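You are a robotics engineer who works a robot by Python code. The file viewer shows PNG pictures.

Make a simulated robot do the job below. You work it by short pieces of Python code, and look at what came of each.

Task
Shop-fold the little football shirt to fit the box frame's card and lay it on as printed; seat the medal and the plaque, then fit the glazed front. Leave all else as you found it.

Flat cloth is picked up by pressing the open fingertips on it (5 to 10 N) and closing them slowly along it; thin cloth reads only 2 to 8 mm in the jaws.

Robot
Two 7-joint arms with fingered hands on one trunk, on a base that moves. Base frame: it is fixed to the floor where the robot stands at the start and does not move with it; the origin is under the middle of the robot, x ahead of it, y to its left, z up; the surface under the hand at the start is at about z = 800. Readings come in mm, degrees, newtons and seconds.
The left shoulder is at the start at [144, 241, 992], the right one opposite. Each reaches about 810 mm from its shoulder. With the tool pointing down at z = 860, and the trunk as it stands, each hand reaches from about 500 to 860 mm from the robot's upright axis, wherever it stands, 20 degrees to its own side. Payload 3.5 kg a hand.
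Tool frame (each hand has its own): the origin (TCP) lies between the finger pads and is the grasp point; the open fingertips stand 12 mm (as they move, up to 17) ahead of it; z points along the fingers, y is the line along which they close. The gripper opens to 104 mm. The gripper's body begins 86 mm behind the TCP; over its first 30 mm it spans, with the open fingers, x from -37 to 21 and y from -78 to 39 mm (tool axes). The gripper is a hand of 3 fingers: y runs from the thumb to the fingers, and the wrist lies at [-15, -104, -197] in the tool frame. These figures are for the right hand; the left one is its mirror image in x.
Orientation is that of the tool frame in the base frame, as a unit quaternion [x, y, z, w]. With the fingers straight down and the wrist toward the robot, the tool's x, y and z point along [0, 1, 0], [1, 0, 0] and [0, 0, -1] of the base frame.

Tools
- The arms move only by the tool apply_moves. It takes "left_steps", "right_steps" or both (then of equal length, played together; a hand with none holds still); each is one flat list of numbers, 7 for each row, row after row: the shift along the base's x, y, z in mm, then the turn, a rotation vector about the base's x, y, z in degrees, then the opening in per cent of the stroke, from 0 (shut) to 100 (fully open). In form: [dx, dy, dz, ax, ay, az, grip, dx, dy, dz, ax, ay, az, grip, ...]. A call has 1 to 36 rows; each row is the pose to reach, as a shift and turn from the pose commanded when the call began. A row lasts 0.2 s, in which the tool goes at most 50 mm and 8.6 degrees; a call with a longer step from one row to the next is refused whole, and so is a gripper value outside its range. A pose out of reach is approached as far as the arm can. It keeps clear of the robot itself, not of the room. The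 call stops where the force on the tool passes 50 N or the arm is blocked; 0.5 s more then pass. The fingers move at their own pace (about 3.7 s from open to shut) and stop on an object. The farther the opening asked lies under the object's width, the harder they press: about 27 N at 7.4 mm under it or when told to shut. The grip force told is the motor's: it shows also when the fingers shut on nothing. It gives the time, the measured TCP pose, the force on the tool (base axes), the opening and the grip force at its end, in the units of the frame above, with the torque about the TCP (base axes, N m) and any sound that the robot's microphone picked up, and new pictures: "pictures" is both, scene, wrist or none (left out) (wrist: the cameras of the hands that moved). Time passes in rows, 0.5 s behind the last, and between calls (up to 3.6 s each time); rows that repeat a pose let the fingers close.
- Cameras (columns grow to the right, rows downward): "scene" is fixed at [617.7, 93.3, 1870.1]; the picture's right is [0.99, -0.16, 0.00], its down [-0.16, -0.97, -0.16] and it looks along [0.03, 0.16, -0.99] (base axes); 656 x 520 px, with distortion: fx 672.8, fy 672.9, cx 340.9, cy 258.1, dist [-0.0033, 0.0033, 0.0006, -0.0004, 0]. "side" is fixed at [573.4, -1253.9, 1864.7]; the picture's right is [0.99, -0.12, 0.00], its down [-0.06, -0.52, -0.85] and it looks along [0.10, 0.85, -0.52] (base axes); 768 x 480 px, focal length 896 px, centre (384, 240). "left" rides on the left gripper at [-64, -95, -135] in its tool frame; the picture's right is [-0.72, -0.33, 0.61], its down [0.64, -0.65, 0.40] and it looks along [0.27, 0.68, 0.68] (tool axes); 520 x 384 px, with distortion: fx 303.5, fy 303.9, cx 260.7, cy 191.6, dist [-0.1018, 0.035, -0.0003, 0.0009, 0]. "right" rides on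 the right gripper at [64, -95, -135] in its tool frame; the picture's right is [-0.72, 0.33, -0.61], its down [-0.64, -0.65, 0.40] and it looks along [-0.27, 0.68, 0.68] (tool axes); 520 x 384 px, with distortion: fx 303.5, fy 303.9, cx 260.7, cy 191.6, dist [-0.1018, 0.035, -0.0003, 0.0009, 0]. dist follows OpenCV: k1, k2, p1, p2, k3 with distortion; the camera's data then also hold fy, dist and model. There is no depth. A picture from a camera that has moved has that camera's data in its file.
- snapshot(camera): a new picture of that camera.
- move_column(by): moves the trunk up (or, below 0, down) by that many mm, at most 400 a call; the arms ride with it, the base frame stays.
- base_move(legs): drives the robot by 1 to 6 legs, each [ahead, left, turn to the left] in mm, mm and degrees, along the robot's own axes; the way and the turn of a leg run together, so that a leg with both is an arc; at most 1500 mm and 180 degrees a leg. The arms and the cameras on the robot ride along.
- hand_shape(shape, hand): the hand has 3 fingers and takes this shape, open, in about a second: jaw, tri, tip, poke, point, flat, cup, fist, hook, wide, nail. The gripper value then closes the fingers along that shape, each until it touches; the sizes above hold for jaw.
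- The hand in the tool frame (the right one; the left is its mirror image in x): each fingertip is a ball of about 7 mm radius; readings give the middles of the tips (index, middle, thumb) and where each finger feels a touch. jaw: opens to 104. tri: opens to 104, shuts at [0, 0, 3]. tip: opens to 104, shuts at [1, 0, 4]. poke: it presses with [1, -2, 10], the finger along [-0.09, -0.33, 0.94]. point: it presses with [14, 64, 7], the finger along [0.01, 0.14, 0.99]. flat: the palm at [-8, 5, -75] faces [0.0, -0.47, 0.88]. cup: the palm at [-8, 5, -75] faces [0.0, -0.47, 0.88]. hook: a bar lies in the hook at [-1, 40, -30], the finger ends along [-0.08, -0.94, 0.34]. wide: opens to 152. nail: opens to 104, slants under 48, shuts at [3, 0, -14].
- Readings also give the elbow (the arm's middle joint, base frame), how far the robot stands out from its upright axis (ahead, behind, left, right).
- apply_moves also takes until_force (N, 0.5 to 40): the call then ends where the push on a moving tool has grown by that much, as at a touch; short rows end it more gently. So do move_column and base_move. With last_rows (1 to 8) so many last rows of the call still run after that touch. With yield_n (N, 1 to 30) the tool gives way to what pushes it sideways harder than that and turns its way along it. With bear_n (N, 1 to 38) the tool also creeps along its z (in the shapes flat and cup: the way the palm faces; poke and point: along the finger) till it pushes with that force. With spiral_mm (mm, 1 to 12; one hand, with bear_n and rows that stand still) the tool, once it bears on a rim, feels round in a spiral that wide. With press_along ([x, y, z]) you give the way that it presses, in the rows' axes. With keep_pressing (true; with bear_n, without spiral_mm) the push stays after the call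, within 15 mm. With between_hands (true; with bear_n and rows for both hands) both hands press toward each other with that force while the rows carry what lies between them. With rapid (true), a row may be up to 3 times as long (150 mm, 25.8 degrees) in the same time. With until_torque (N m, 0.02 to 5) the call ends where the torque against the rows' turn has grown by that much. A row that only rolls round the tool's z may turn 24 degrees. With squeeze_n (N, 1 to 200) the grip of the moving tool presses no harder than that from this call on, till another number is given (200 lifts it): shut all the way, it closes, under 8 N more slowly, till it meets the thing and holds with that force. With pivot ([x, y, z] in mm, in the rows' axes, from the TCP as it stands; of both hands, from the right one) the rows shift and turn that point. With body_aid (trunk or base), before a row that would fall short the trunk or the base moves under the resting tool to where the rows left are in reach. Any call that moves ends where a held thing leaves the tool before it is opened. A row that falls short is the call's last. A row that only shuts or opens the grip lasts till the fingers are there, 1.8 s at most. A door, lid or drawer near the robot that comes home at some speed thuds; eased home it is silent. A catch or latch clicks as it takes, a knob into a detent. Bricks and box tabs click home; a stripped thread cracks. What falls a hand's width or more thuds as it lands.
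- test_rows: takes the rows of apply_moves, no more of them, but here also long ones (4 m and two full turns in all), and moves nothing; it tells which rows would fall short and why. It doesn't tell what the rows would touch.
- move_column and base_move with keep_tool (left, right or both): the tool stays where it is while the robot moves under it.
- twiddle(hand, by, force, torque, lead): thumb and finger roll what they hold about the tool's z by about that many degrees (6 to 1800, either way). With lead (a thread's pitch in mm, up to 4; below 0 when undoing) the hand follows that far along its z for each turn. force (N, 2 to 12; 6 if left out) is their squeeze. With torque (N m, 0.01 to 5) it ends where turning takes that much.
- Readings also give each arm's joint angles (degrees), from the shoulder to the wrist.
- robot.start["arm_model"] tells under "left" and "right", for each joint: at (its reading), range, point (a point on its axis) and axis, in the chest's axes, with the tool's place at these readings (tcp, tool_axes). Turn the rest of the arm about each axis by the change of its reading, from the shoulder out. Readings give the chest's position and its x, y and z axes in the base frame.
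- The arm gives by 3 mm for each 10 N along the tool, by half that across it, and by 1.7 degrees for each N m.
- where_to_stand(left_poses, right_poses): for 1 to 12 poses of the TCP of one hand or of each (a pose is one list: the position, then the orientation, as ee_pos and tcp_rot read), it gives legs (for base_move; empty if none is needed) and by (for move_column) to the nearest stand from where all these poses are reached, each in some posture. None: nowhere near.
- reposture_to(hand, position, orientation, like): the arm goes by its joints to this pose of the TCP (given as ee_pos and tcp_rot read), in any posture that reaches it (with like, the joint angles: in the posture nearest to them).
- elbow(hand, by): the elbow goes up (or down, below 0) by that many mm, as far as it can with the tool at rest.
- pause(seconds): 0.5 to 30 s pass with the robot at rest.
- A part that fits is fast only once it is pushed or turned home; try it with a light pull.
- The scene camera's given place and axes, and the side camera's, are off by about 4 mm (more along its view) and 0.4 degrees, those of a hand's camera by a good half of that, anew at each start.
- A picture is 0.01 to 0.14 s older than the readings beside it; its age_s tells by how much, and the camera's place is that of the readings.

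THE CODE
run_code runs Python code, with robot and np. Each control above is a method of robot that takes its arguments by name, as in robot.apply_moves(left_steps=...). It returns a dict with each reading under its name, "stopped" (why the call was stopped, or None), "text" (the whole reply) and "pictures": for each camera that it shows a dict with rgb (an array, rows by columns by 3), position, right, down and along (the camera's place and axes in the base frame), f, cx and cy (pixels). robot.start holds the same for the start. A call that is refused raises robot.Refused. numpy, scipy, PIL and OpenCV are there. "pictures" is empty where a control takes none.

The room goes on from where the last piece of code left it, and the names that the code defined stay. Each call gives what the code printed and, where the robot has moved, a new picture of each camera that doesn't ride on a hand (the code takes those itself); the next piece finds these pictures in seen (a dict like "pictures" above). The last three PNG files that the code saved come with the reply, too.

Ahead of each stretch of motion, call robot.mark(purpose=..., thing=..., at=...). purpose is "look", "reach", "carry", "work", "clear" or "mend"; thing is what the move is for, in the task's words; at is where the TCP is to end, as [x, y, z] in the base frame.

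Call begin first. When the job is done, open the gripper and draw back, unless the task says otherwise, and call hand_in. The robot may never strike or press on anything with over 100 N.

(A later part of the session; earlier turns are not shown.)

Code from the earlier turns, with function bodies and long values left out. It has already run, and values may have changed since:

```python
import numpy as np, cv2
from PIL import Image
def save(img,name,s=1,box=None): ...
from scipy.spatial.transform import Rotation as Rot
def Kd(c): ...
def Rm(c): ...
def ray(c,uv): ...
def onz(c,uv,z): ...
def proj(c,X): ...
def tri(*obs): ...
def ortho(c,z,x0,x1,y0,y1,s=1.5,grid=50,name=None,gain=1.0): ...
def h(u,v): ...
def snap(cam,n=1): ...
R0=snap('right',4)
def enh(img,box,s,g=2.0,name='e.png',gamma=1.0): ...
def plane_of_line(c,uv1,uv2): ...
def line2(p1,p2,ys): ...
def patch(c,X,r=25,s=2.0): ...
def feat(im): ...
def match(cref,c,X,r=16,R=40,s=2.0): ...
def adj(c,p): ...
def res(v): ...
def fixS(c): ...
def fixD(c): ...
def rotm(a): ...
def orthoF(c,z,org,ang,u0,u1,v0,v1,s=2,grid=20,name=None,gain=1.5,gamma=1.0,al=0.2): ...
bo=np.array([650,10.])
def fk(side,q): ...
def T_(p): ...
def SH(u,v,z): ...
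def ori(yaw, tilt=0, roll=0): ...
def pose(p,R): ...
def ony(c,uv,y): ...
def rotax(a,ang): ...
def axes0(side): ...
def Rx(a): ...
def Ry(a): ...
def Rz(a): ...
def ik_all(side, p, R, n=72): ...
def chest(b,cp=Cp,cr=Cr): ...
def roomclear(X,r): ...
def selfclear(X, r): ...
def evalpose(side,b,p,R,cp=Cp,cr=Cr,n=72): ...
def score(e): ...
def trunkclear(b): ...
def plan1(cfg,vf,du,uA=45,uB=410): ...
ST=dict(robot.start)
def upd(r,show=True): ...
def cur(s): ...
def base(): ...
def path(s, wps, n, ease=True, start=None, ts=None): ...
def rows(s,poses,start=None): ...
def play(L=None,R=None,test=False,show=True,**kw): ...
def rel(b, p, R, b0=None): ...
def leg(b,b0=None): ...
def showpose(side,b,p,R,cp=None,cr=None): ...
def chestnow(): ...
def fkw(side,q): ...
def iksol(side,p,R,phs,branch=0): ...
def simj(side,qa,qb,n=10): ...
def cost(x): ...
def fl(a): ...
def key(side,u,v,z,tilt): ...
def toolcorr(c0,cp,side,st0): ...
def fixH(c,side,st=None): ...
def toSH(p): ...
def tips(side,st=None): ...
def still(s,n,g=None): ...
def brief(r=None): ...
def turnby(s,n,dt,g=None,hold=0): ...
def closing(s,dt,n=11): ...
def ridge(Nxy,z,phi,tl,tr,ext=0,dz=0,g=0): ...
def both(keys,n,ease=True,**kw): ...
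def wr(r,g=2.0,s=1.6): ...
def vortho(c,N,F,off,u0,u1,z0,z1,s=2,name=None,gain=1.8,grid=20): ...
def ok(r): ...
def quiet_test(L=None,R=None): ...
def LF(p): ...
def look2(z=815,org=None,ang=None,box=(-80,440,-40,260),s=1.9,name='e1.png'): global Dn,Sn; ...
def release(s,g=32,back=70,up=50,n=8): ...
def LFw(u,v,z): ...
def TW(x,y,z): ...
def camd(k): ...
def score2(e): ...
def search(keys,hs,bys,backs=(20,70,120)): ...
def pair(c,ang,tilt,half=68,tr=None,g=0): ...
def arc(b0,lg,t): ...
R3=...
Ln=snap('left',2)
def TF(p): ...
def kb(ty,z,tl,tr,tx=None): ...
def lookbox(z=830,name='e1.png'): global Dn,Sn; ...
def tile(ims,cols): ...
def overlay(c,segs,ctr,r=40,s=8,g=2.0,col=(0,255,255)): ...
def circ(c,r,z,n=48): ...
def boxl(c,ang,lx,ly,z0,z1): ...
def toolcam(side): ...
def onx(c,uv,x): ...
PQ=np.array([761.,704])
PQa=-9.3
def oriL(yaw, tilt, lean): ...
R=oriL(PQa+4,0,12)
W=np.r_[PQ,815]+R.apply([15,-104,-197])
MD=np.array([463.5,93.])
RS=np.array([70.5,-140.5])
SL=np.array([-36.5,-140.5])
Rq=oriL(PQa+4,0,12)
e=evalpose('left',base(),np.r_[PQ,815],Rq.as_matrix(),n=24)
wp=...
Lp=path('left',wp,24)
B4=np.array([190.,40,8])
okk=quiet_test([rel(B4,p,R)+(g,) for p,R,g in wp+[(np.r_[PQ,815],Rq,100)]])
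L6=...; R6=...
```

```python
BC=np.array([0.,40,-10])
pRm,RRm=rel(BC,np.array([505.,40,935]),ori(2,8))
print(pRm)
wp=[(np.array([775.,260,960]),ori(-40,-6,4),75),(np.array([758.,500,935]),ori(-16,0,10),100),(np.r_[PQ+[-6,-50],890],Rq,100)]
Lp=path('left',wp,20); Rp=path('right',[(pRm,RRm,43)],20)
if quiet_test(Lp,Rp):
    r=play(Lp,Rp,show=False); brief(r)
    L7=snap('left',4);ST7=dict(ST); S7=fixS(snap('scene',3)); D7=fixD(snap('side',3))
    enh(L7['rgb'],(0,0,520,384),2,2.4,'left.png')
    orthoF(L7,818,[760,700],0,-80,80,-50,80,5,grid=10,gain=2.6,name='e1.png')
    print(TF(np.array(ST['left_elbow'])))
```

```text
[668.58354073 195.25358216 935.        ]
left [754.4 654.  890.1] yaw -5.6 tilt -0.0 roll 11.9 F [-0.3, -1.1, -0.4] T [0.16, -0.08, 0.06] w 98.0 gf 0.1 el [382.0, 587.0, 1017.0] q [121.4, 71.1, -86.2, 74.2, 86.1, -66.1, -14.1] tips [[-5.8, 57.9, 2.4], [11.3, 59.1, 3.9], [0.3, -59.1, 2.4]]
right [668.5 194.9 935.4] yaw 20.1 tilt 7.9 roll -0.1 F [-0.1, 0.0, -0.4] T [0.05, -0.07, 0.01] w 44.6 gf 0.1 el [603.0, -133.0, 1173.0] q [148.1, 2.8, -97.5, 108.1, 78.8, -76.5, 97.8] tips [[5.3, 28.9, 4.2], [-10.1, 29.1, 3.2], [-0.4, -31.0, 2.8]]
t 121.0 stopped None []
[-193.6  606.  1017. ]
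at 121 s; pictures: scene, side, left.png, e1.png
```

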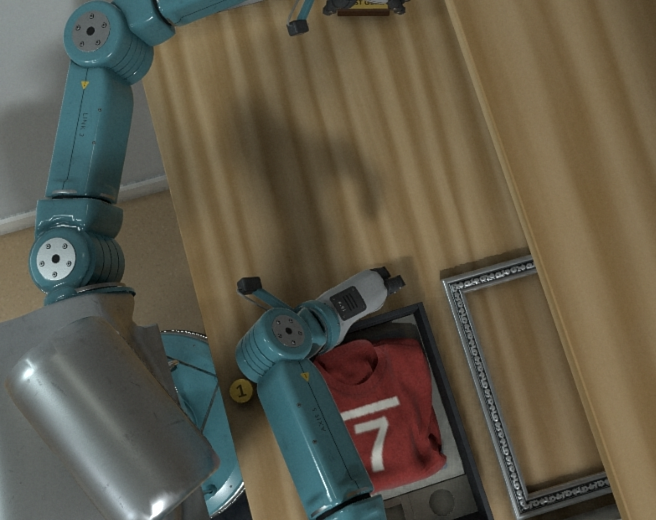

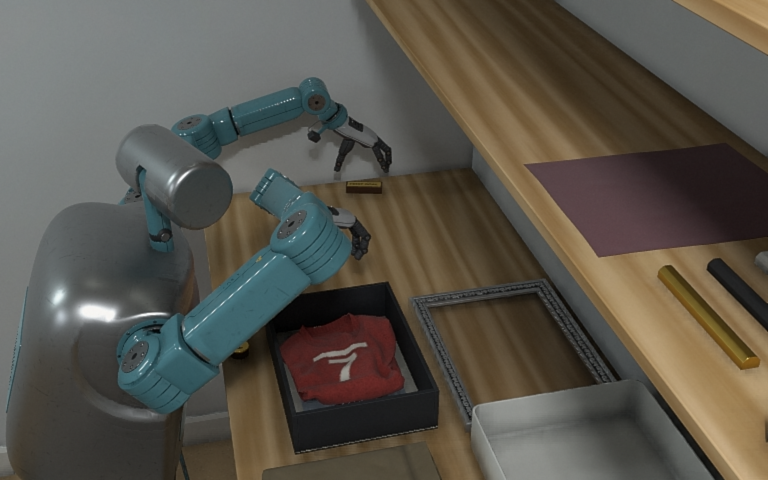

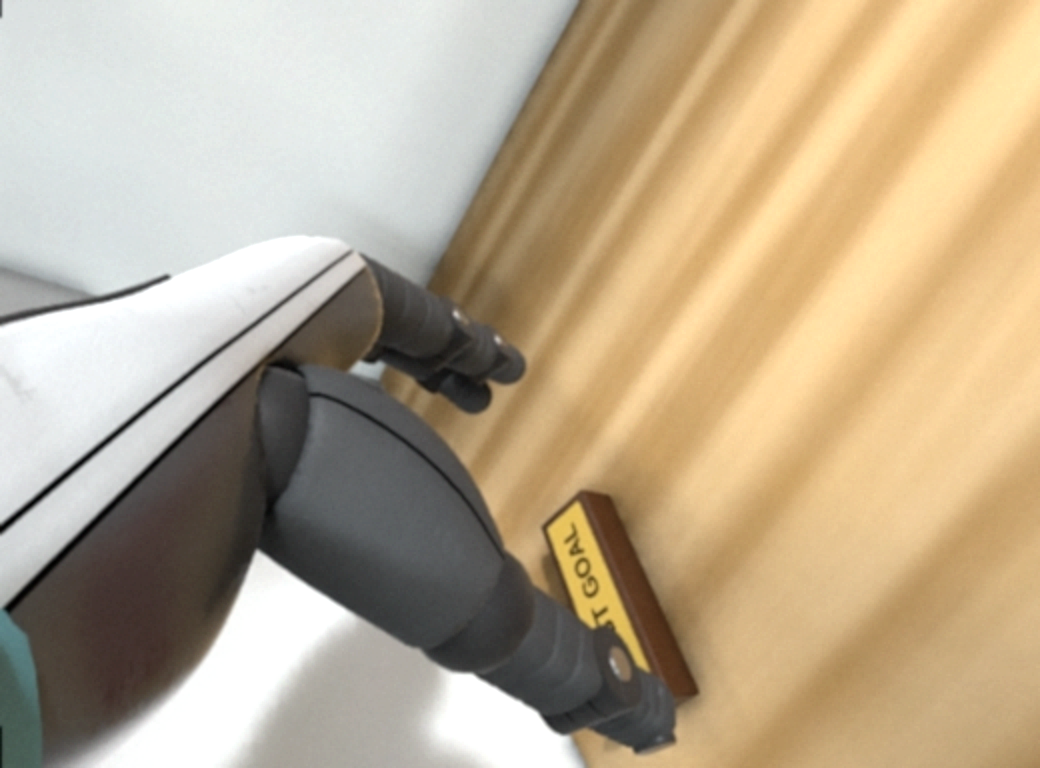

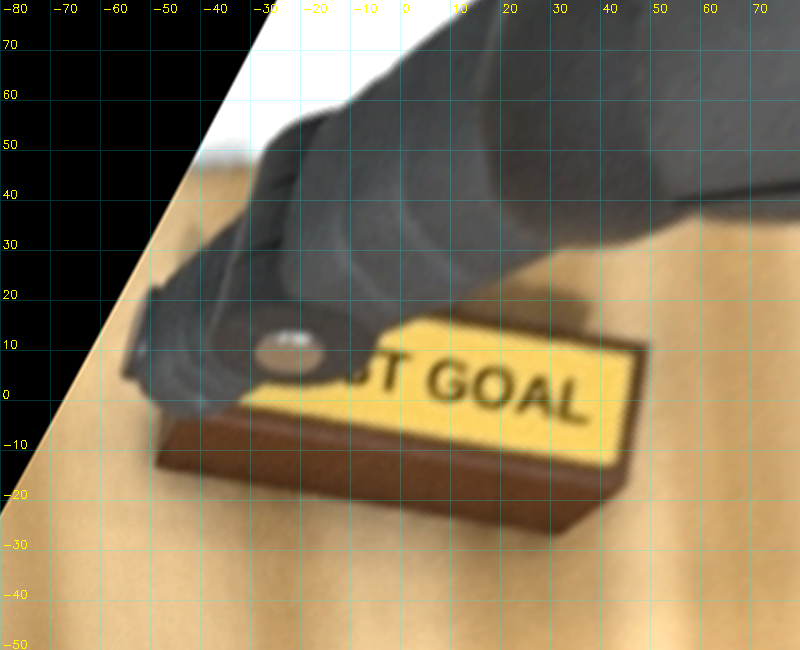

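```python
def o2w(px,py,z=818): return np.array([760-80+px/5,700+80-py/5,z])
def reproj(c,P,z): o=np.array(c['position']); return o+(P-o)*(z-o[2])/(P[2]-o[2])
b1=reproj(L7,o2w(156,466),801); b2=reproj(L7,o2w(558,535),801); print(b1,b2,np.linalg.norm(b2-b1),np.degrees(np.arctan2(*(b2-b1)[1::-1])))
for z in (817,819,821): print(z,reproj(L7,o2w(626,485),z).round(1),reproj(L7,o2w(650,343),z).round(1))
print('wall',TF(reproj(L7,o2w(220,170),801)),TF(onz(L7,(290,0),801)),TF(onz(L7,(216,140),801)))
e=(b2-b1)[:2]/np.linalg.norm((b2-b1)[:2]); PQ=(b1+b2)[:2]/2+np.array([-e[1],e[0]])*14.2; PQa=np.degrees(np.arctan2(e[1],e[0])); print(PQ,PQa,TF(np.r_[PQ,0]))
Rq=oriL(PQa+4,0,12)
tp=np.array(ST['left_fingertips']); print(Rq.apply(tp).round(1))
W=np.r_[PQ,815]+Rq.apply([15,-104,-197]); print(TF(W))
```

```text
[716.49144943 696.91313869 801.        ] [804.01762252 681.88998957 801.        ] 88.80611457716797 -9.73944594549719
817 [806.  683.6 817. ] [810.8 712.1 817. ]
819 [804.4 682.4 819. ] [809.2 710.7 819. ]
821 [802.8 681.3 821. ] [807.5 709.2 821. ]
wall [174.  735.4 801. ] [491.9 412.5 801. ] [490.4 637.3 801. ]
[762.65672099 703.3969029 ] -9.73944594549719 [198.7 673.8   0. ]
[[ 57.1 -10.9  -3.6]
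 [ 60.    5.9  -1.5]
 [-58.7   6.7  -2.3]]
[  91.4  671.5 1010.8]
at 121 s; pictures: none, as the robot has not moved
```

```python
Rq=oriL(PQa+2,0,13); nq=np.array([-e[1],e[0]]); pq=np.r_[PQ-nq*4,815.5]
Lp=path('left',[(pq+[0,-4,42],Rq,100),(pq+[0,0,22],Rq,100)],5)
if quiet_test(Lp+[(pq,Rq,100)]):
    r=play(Lp,show=False,pictures='wrist'); brief(r); enh(r['pictures']['left']['rgb'],(0,0,520,384),1.8,2.2,'e1.png')
    if r['stopped'] is None and np.linalg.norm(ST['left_force'])<3:
        r=play(path('left',[(pq,Rq,100)],3,ease=False),until_force=5,show=False,pictures='wrist'); brief(r); enh(r['pictures']['left']['rgb'],(0,0,520,384),1.8,2.2,'e2.png')
```

```text
left [762.1 699.4 837.1] yaw -7.2 tilt -0.2 roll 13.0 F [-0.2, 0.2, 0.0] T [-0.02, -0.04, -0.04] w 98.0 gf 0.1 el [395.0, 584.0, 1000.0] q [113.2, 68.9, -85.1, 61.9, 91.4, -58.4, -27.5] tips [[-5.8, 57.9, 2.4], [11.3, 59.1, 3.9], [0.3, -59.1, 2.4]]
right [668.6 194.8 935.4] yaw 20.1 tilt 7.9 roll -0.1 F [-0.4, -0.1, -0.4] T [0.04, -0.1, 0.0] w 44.6 gf 0.0 el [603.0, -133.0, 1173.0] q [148.1, 2.9, -97.5, 108.2, 78.8, -76.5, 97.8] tips [[5.3, 28.9, 4.2], [-10.1, 29.1, 3.2], [-0.4, -31.0, 2.8]]
t 122.5 stopped None []
left [762.3 699.4 816. ] yaw -7.7 tilt -0.1 roll 13.0 F [-0.5, -0.4, 0.4] T [0.06, -0.04, 0.01] w 98.0 gf 0.0 el [394.0, 584.0, 993.0] q [110.2, 69.2, -85.0, 62.2, 92.3, -55.5, -28.3] tips [[-5.8, 57.9, 2.4], [11.3, 59.1, 3.9], [0.3, -59.1, 2.4]]
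right [668.6 194.9 935.3] yaw 20.1 tilt 7.9 roll -0.1 F [-0.2, -0.2, -0.5] T [0.07, -0.08, 0.02] w 44.6 gf 0.0 el [603.0, -133.0, 1173.0] q [148.1, 2.9, -97.5, 108.2, 78.8, -76.5, 97.8] tips [[5.3, 28.9, 4.2], [-10.1, 29.1, 3.2], [-0.4, -31.0, 2.8]]
t 123.7 stopped None []
at 124 s; pictures: scene, side, e1.png, e2.png
```

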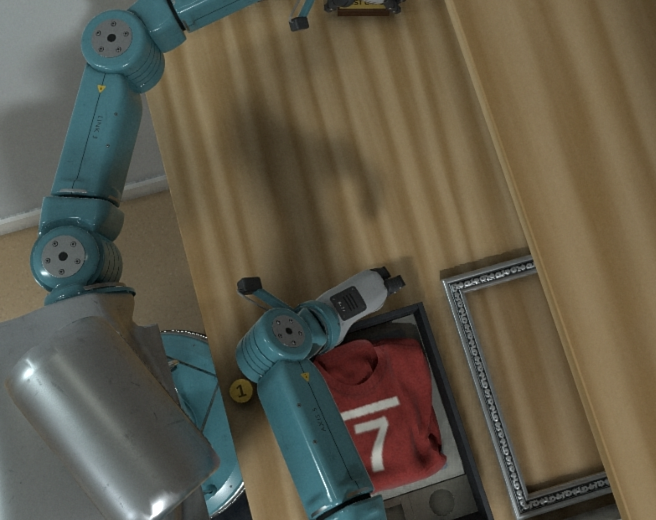

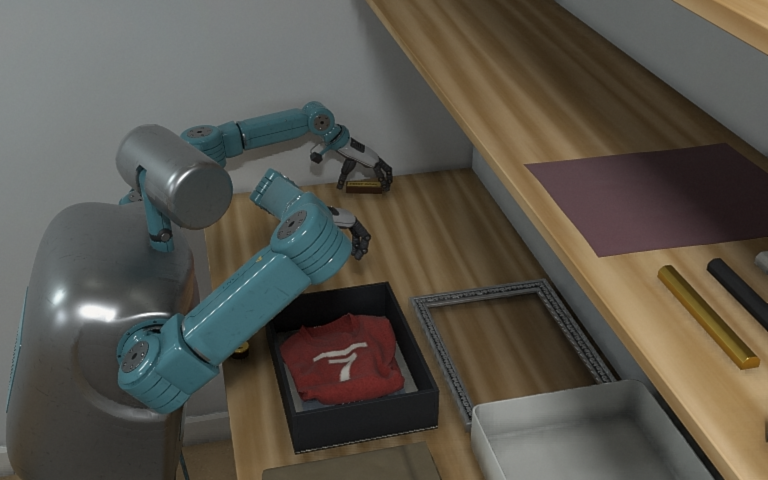

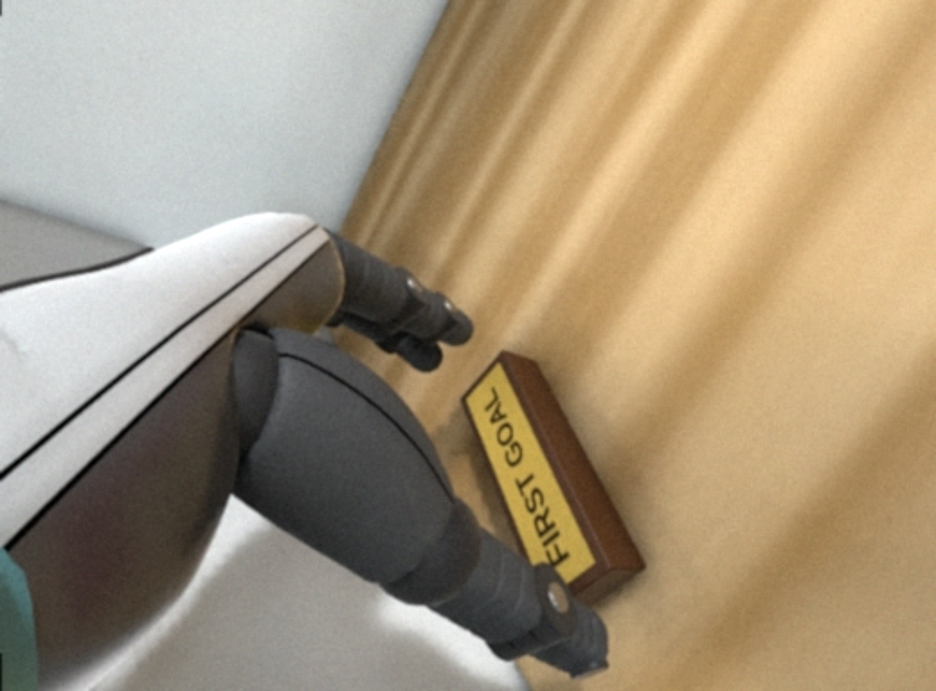

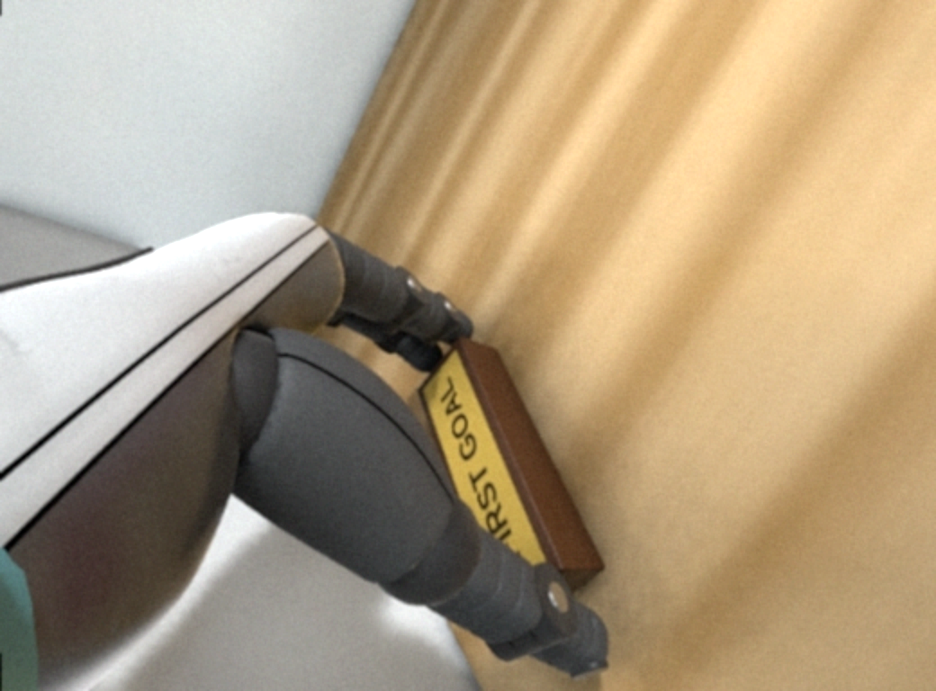

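```python
L8=snap('left',3); ST8=dict(ST)
def rectpts(c,px):
    return px
X,er=tri((L7,proj(L7,b2)[0]),(L8,(497/1.8,351/1.8)));print(X,er)
X,er=tri((L7,proj(L7,b1)[0]),(L8,(605/1.8,568/1.8)));print(X,er)
im=overlay(L8,boxl(PQ,PQa,88.8,28.5,801,819.5)+[circ(t,1,t[2]) for t in tips('left')],np.r_[PQ,812]+[-15,0,0],110,4.5,2.2); Image.fromarray(im).save('e1.png')
print([np.r_[(t[:2]-PQ)@rotm(PQa),t[2]].round(1) for t in tips('left')])
```

```text
[806.4 683.7 797.8] [0.1, 0.1]
[717.7 699.2 797.1] [0.0, 0.0]
[array([ 58.4,  -7. , 812.3]), array([ 59. ,  10. , 814.7]), array([-58.8,  -5.3, 813.8])]
at 124 s; pictures: e1.png
```

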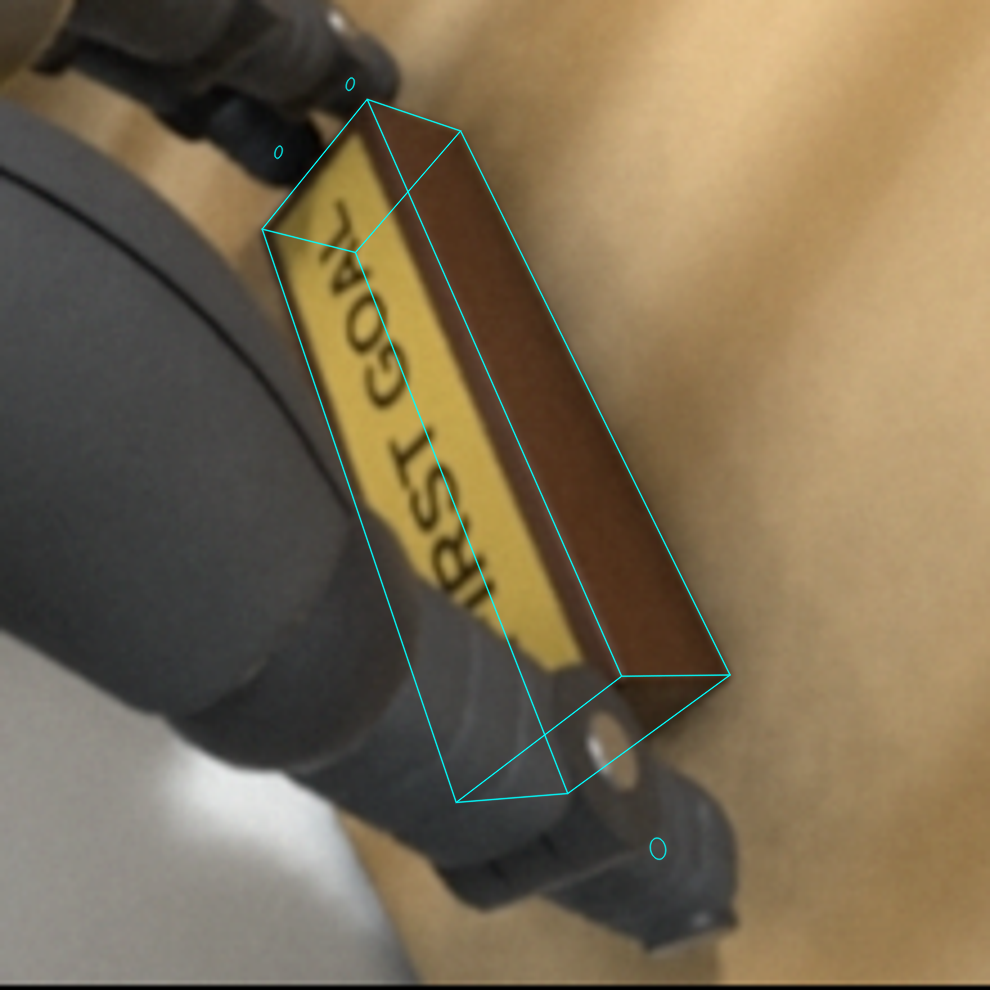

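```python
p,R=cur('left'); p2=p+np.r_[nq*1.2+e*0.8,-1.8]
robot.mark(purpose='carry',thing='plaque',at=fl(TW(*SL,820)))
r=play([(p2,R,98),(p2,R,70),(p2,R,70),(p2,R,70)],squeeze_n=14,show=False,pictures='wrist'); brief(r); enh(r['pictures']['left']['rgb'],(0,0,520,384),1.8,2.2,'e1.png')
```

```text
left [763.7 700.  814.4] yaw -8.2 tilt 0.1 roll 12.9 F [0.0, -0.5, 0.3] T [0.03, -0.09, 0.01] w 85.8 gf 14.8 el [396.0, 584.0, 992.0] q [109.8, 68.9, -84.7, 61.3, 93.1, -55.3, -29.6] tips [[-5.6, 51.7, 4.9], [10.9, 52.1, 3.7], [0.0, -49.2, 2.9]]
right [668.6 194.7 935.3] yaw 20.1 tilt 7.9 roll -0.1 F [-0.2, 0.0, -0.5] T [0.05, -0.08, 0.01] w 44.6 gf 0.1 el [603.0, -133.0, 1173.0] q [148.1, 2.9, -97.5, 108.2, 78.7, -76.5, 97.8] tips [[5.3, 28.9, 4.2], [-10.1, 29.1, 3.2], [-0.4, -31.0, 2.8]]
t 125.3 stopped None ['left_mean force: [-0.24, -0.63, 0.73]', 'left_touch: [[-6.9, 46.3, -4.9], [11.3, 46.8, 3.6], [0.0, -44.3, 1.0]]', 'right_mean force: [-0.27, -0.12, -0.39]']
at 125 s; pictures: scene, side, e1.png
```

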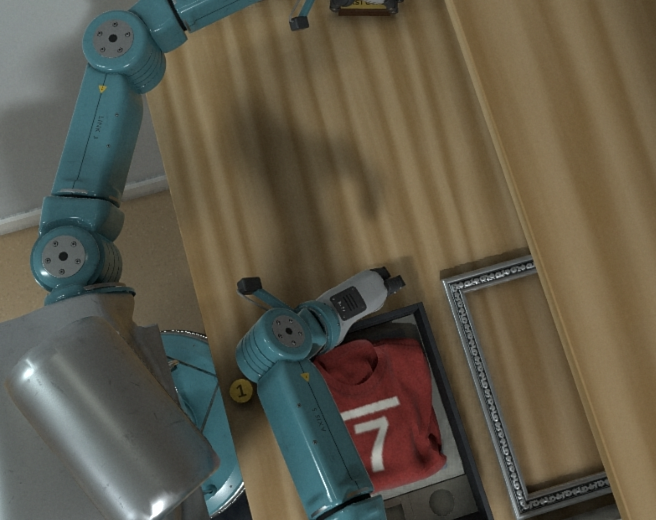

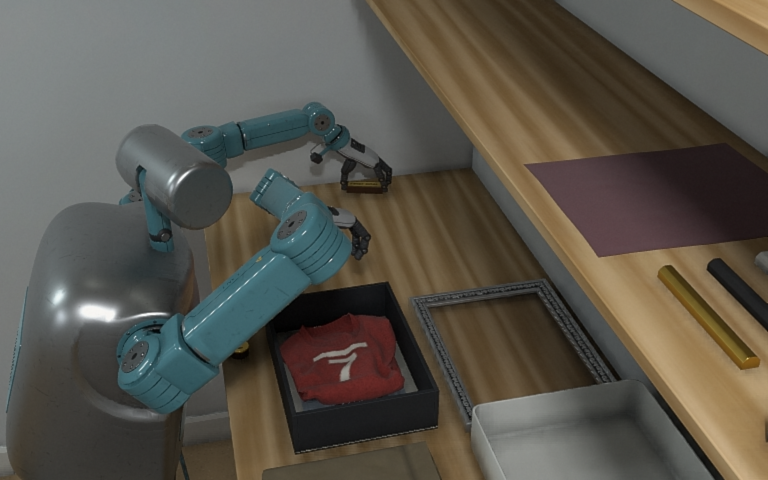

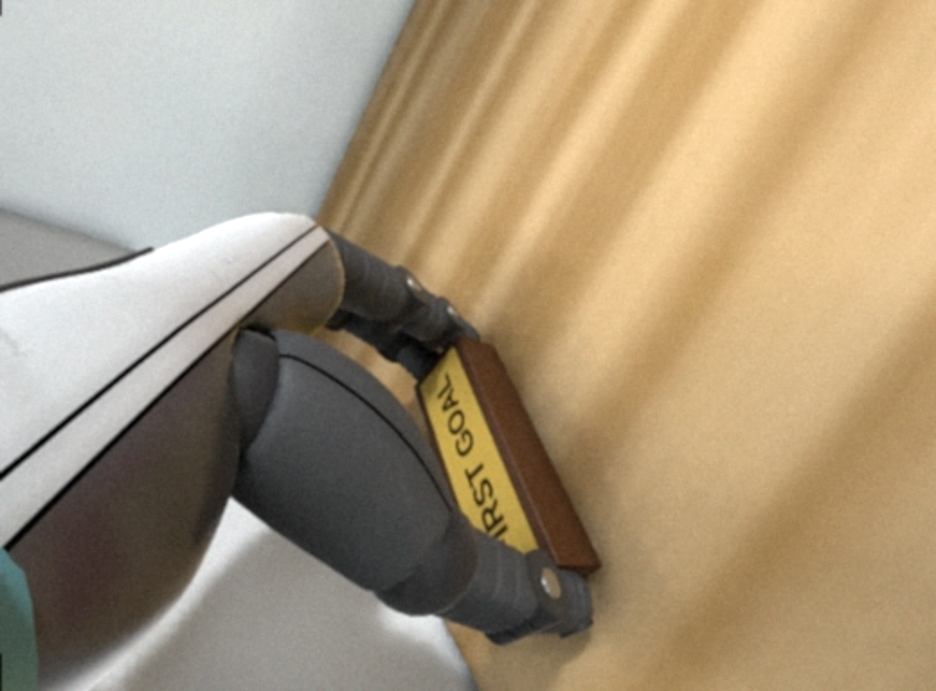

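```python
pG,RG=cur('left'); STG=dict(ST)
PQt=RG.inv().apply(np.r_[PQ+e*0.8,800]-pG); PQR=RG.inv()*Rot.from_euler('z',PQa,degrees=True)   # bottom centre and axes of the plaque in the tool
print(PQt)
Lp=path('left',[(pG+[0,-10,35],RG,70),(np.array([757.,600,900]),ori(2,0,11),70),(np.array([755.,430,940]),ori(22,0,5),70)],13)
if quiet_test(Lp):
    r=play(Lp,show=False); brief(r)
    if r['stopped'] is None and ST['left_gripper_width']>80:
        robot.mark(purpose='reach',thing='medal',at=fl(np.r_[MD,815]))
        r=upd(robot.base_move(legs=[leg(BC)]),False); brief(r); print(base())
        L9=snap('left',4);R9=snap('right',4);ST9=dict(ST)
        enh(L9['rgb'],(0,0,520,384),1.8,2.0,'left.png');enh(R9['rgb'],(0,0,520,384),1.8,1.8,'right.png')
```

```text
[-0.11565983 -0.74946535 14.74746356]
left [754.8 430.2 940. ] yaw 22.0 tilt -0.3 roll 5.0 F [-0.2, 0.3, -0.7] T [-0.03, -0.05, -0.02] w 84.8 gf 14.0 el [447.0, 553.0, 1058.0] q [130.5, 55.7, -87.8, 104.6, 71.2, -91.5, 58.3] tips [[-5.6, 51.7, 4.9], [10.9, 52.1, 3.7], [0.0, -49.2, 2.9]]
right [668.4 194.9 935.1] yaw 20.1 tilt 7.9 roll -0.1 F [0.2, 0.2, -0.1] T [0.0, 0.0, -0.01] w 44.6 gf 0.0 el [602.0, -133.0, 1174.0] q [148.5, 2.8, -97.8, 108.2, 79.0, -76.1, 97.9] tips [[5.3, 28.9, 4.2], [-10.1, 29.1, 3.2], [-0.4, -31.0, 2.8]]
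t 128.3 stopped None ['left_touch: [[-7.0, 46.4, -4.8], [10.9, 47.1, 4.1], [-0.3, -44.2, 1.4]]']
left [656.4 238.  940.8] yaw 4.4 tilt 0.3 roll 5.3 F [-0.6, -0.3, -0.1] T [0.02, -0.05, 0.0] w 86.8 gf 14.1 el [402.0, 450.0, 1058.0] q [130.5, 55.8, -87.9, 105.1, 70.5, -91.7, 59.0] tips [[-6.6, 53.1, 4.2], [10.9, 52.1, 3.7], [-0.1, -48.2, 3.2]]
right [501.4  40.1 935.8] yaw 2.2 tilt 8.1 roll 0.0 F [-0.3, 0.1, 0.9] T [-0.01, 0.02, -0.01] w 44.6 gf 0.1 el [339.0, -251.0, 1174.0] q [148.4, 2.8, -97.9, 108.3, 78.9, -76.1, 98.0] tips [[5.3, 28.9, 4.2], [-10.1, 29.1, 3.2], [-0.4, -31.0, 2.8]]
t 129.7 stopped None ['left_touch: [[-6.5, 46.6, -4.3], [10.6, 46.7, 4.3], [0.0, -42.8, 1.0]]']
[ -1.   40.  -10.1]
at 130 s; pictures: scene, side, left.png, right.png
```

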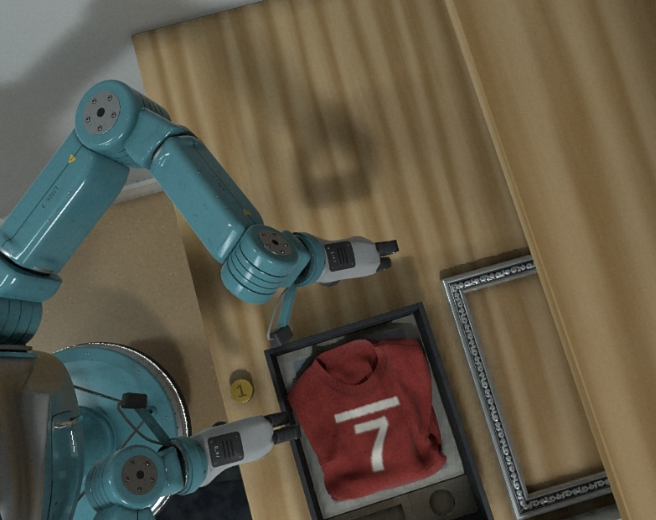

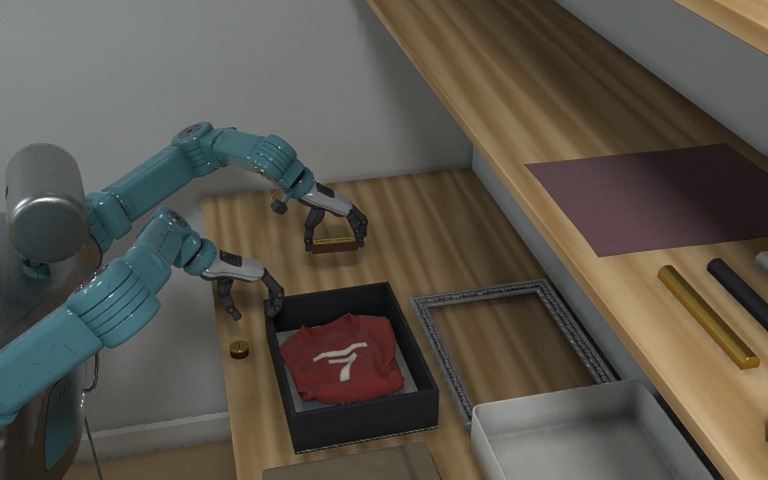

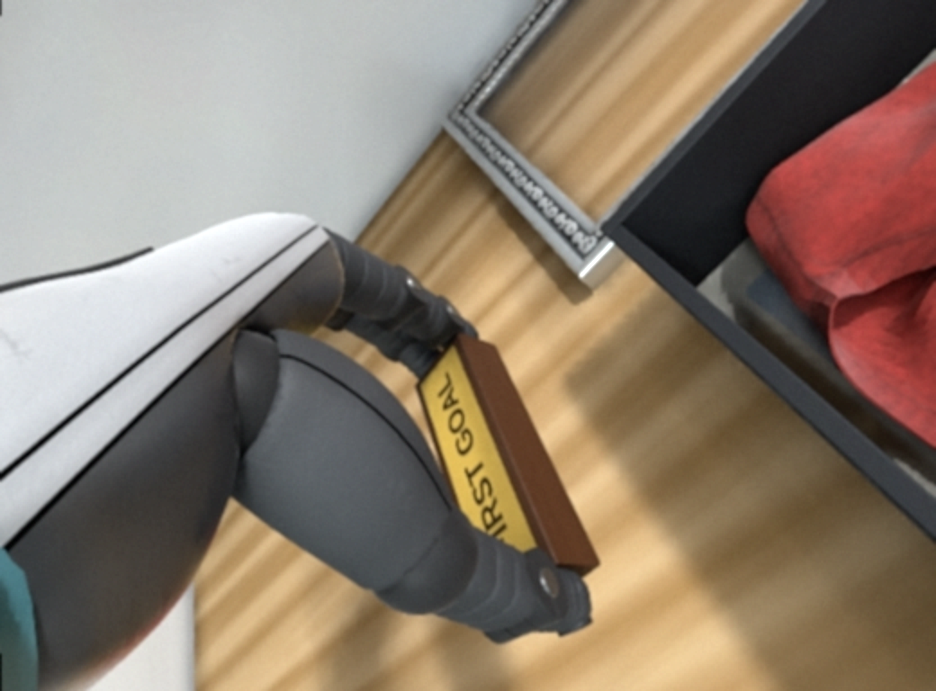

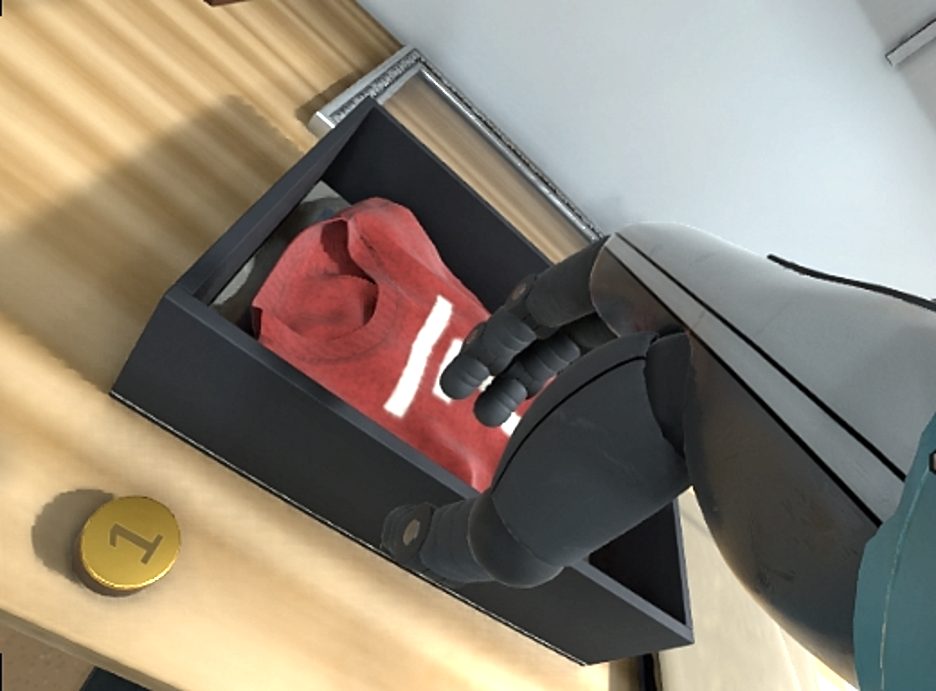

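```python
S9=fixS(snap('scene',5)); D9=fixD(snap('side',5))
a=orthoF(S9,832,bo,7.2,-140,140,-180,170,2.8,gain=2.2,al=0.15)
Image.fromarray(a).save('e1.png')
enh(D9['rgb'],(255,275,445,425),6,2.3,'e2.png')
# dense heights by plane sweep on the white print and seams
def sweep(pt,cs,zs=np.arange(810,885,1.5),r=12):
    best=[]
    o=np.array(S9['position']); P0=TW(pt[0],pt[1],832)
    for z in zs:
        X=o+(P0-o)*(z-o[2])/(832-o[2]); a=feat(patch(S9,X,r,1.5)); sc=0
        for c in cs:
            b=feat(patch(c,X,r,1.5)); sc+=np.corrcoef(a.ravel(),b.ravel())[0,1]
        best.append(sc/len(cs))
    i=int(np.argmax(best)); return zs[i],round(best[i],2)
for nm,pt in [('barL',(-46,25)),('barR',(51,25)),('7L',(-22,2)),('7R',(25,3)),('foot',(-7,-64)),('neck',(0,67))]: print(nm,sweep(pt,[D9]),sweep(pt,[R9]),sweep(pt,[L6]),sweep(pt,[R6]))
enh(R9['rgb'],(100,60,320,290),4.5,1.8,'e3.png')
```

```text
numpy/lib/_function_base_impl.py:3065: RuntimeWarning: invalid value encountered in divide
  c /= stddev[:, None]
numpy/lib/_function_base_impl.py:3066: RuntimeWarning: invalid value encountered in divide
  c /= stddev[None, :]
barL (np.float64(825.0), np.float64(0.87)) (np.float64(825.0), np.float64(0.94)) (np.float64(810.0), np.float64(nan)) (np.float64(828.0), np.float64(0.85))
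barR (np.float64(840.0), np.float64(0.98)) (np.float64(841.5), np.float64(0.96)) (np.float64(856.5), np.float64(0.99)) (np.float64(811.5), np.float64(0.8))
7L (np.float64(831.0), np.float64(0.95)) (np.float64(831.0), np.float64(0.71)) (np.float64(844.5), np.float64(nan)) (np.float64(834.0), np.float64(0.93))
7R (np.float64(834.0), np.float64(0.81)) (np.float64(883.5), np.float64(0.7)) (np.float64(849.0), np.float64(0.98)) (np.float64(837.0), np.float64(0.89))
foot (np.float64(838.5), np.float64(0.96)) (np.float64(816.0), np.float64(0.75)) (np.float64(847.5), np.float64(0.99)) (np.float64(843.0), np.float64(0.91))
neck (np.float64(816.0), np.float64(0.46)) (np.float64(826.5), np.float64(0.94)) (np.float64(834.0), np.float64(nan)) (np.float64(874.5), np.float64(0.64))
at 130 s; pictures: e1.png, e2.png, e3.png
```

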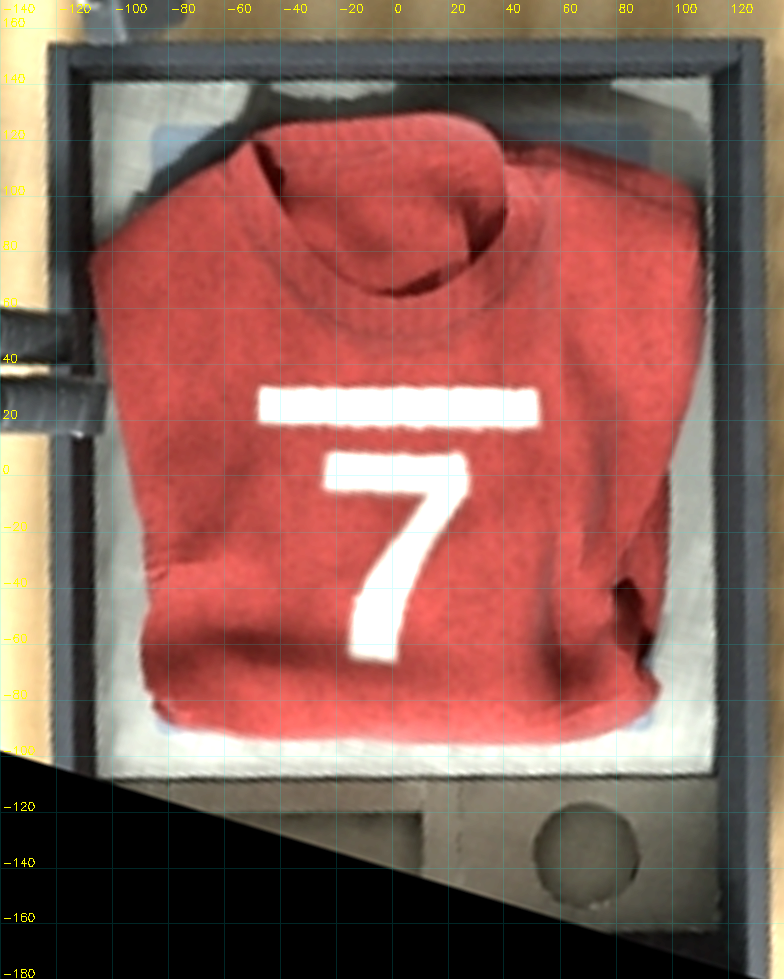

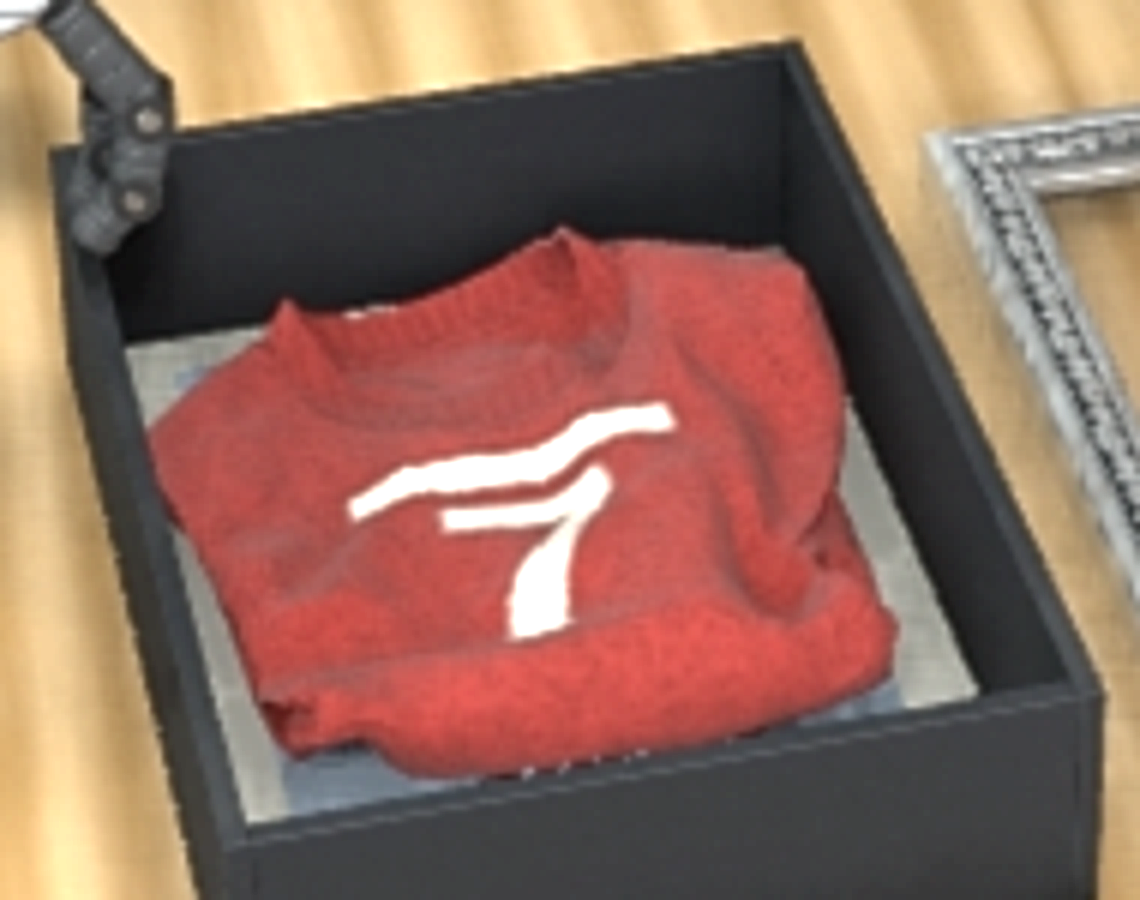

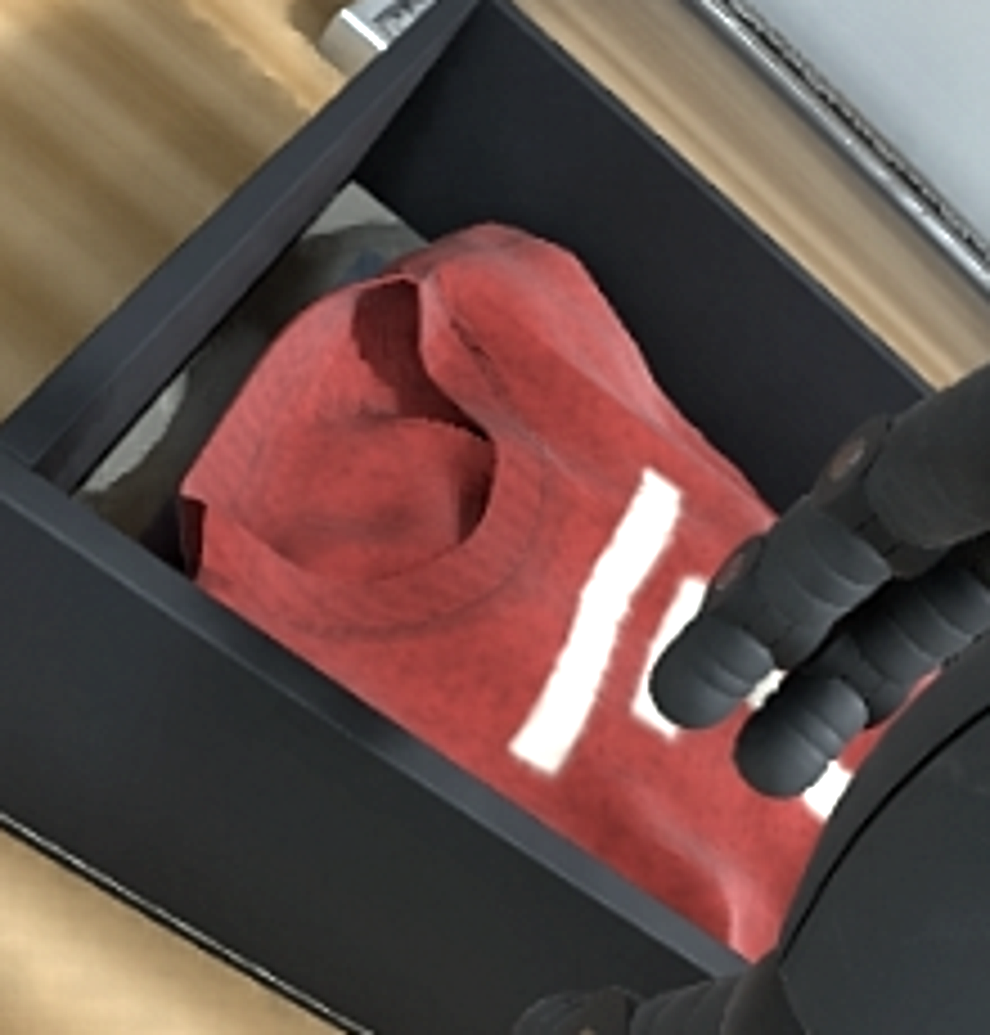

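```python
def sc_(tx,ty): return proj(S9,TW(tx,ty,832))[0]
for nm,a,b,c_ in [('collar far',sc_(41,106),(255+565/6,275+228/6),(100+418/4.5,60+277/4.5)),('shoulder far',sc_(106,103),(255+785/6,275+249/6),(100+487/4.5,60+226/4.5)),('collar near',sc_(-50,120),(255+286/6,275+298/6),(100+181/4.5,60+495/4.5))]:
    X,er=tri((S9,a),(D9,b),(R9,c_)); print(nm,TF(X),er)
X,er=tri((S9,sc_(-108,77)),(D9,(255+148/6,275+432/6))); print('shoulder near',TF(X),er)
# medal: fit top disc in right-camera views
def gold_centre(c,z,guess,r=30):
    im=orthoF(c,z,guess,0,-r,r,-r,r,8,grid=0,gain=1).astype(float)
    return im
ims=[orthoF(c,z,MD,0,-30,30,-30,30,7,grid=10,gain=1.6,al=0.15) for z in (816,819) for c in (R9,R0,R3)]
Image.fromarray(tile(ims,3)).save('e1.png')
enh(D9['rgb'],(190,230,310,370),7,2.3,'e2.png')
```

```text
collar far [ 39.3 108.7 851.4] [3.1, 0.7, 2.9]
shoulder far [107.4 103.1 833.9] [1.6, 1.8, 0.4]
collar near [-49.3 121.6 832.1] [1.8, 1.2, 2.7]
shoulder near [-105.    76.3  822.5] [3.8, 3.8]
at 130 s; pictures: e1.png, e2.png
```

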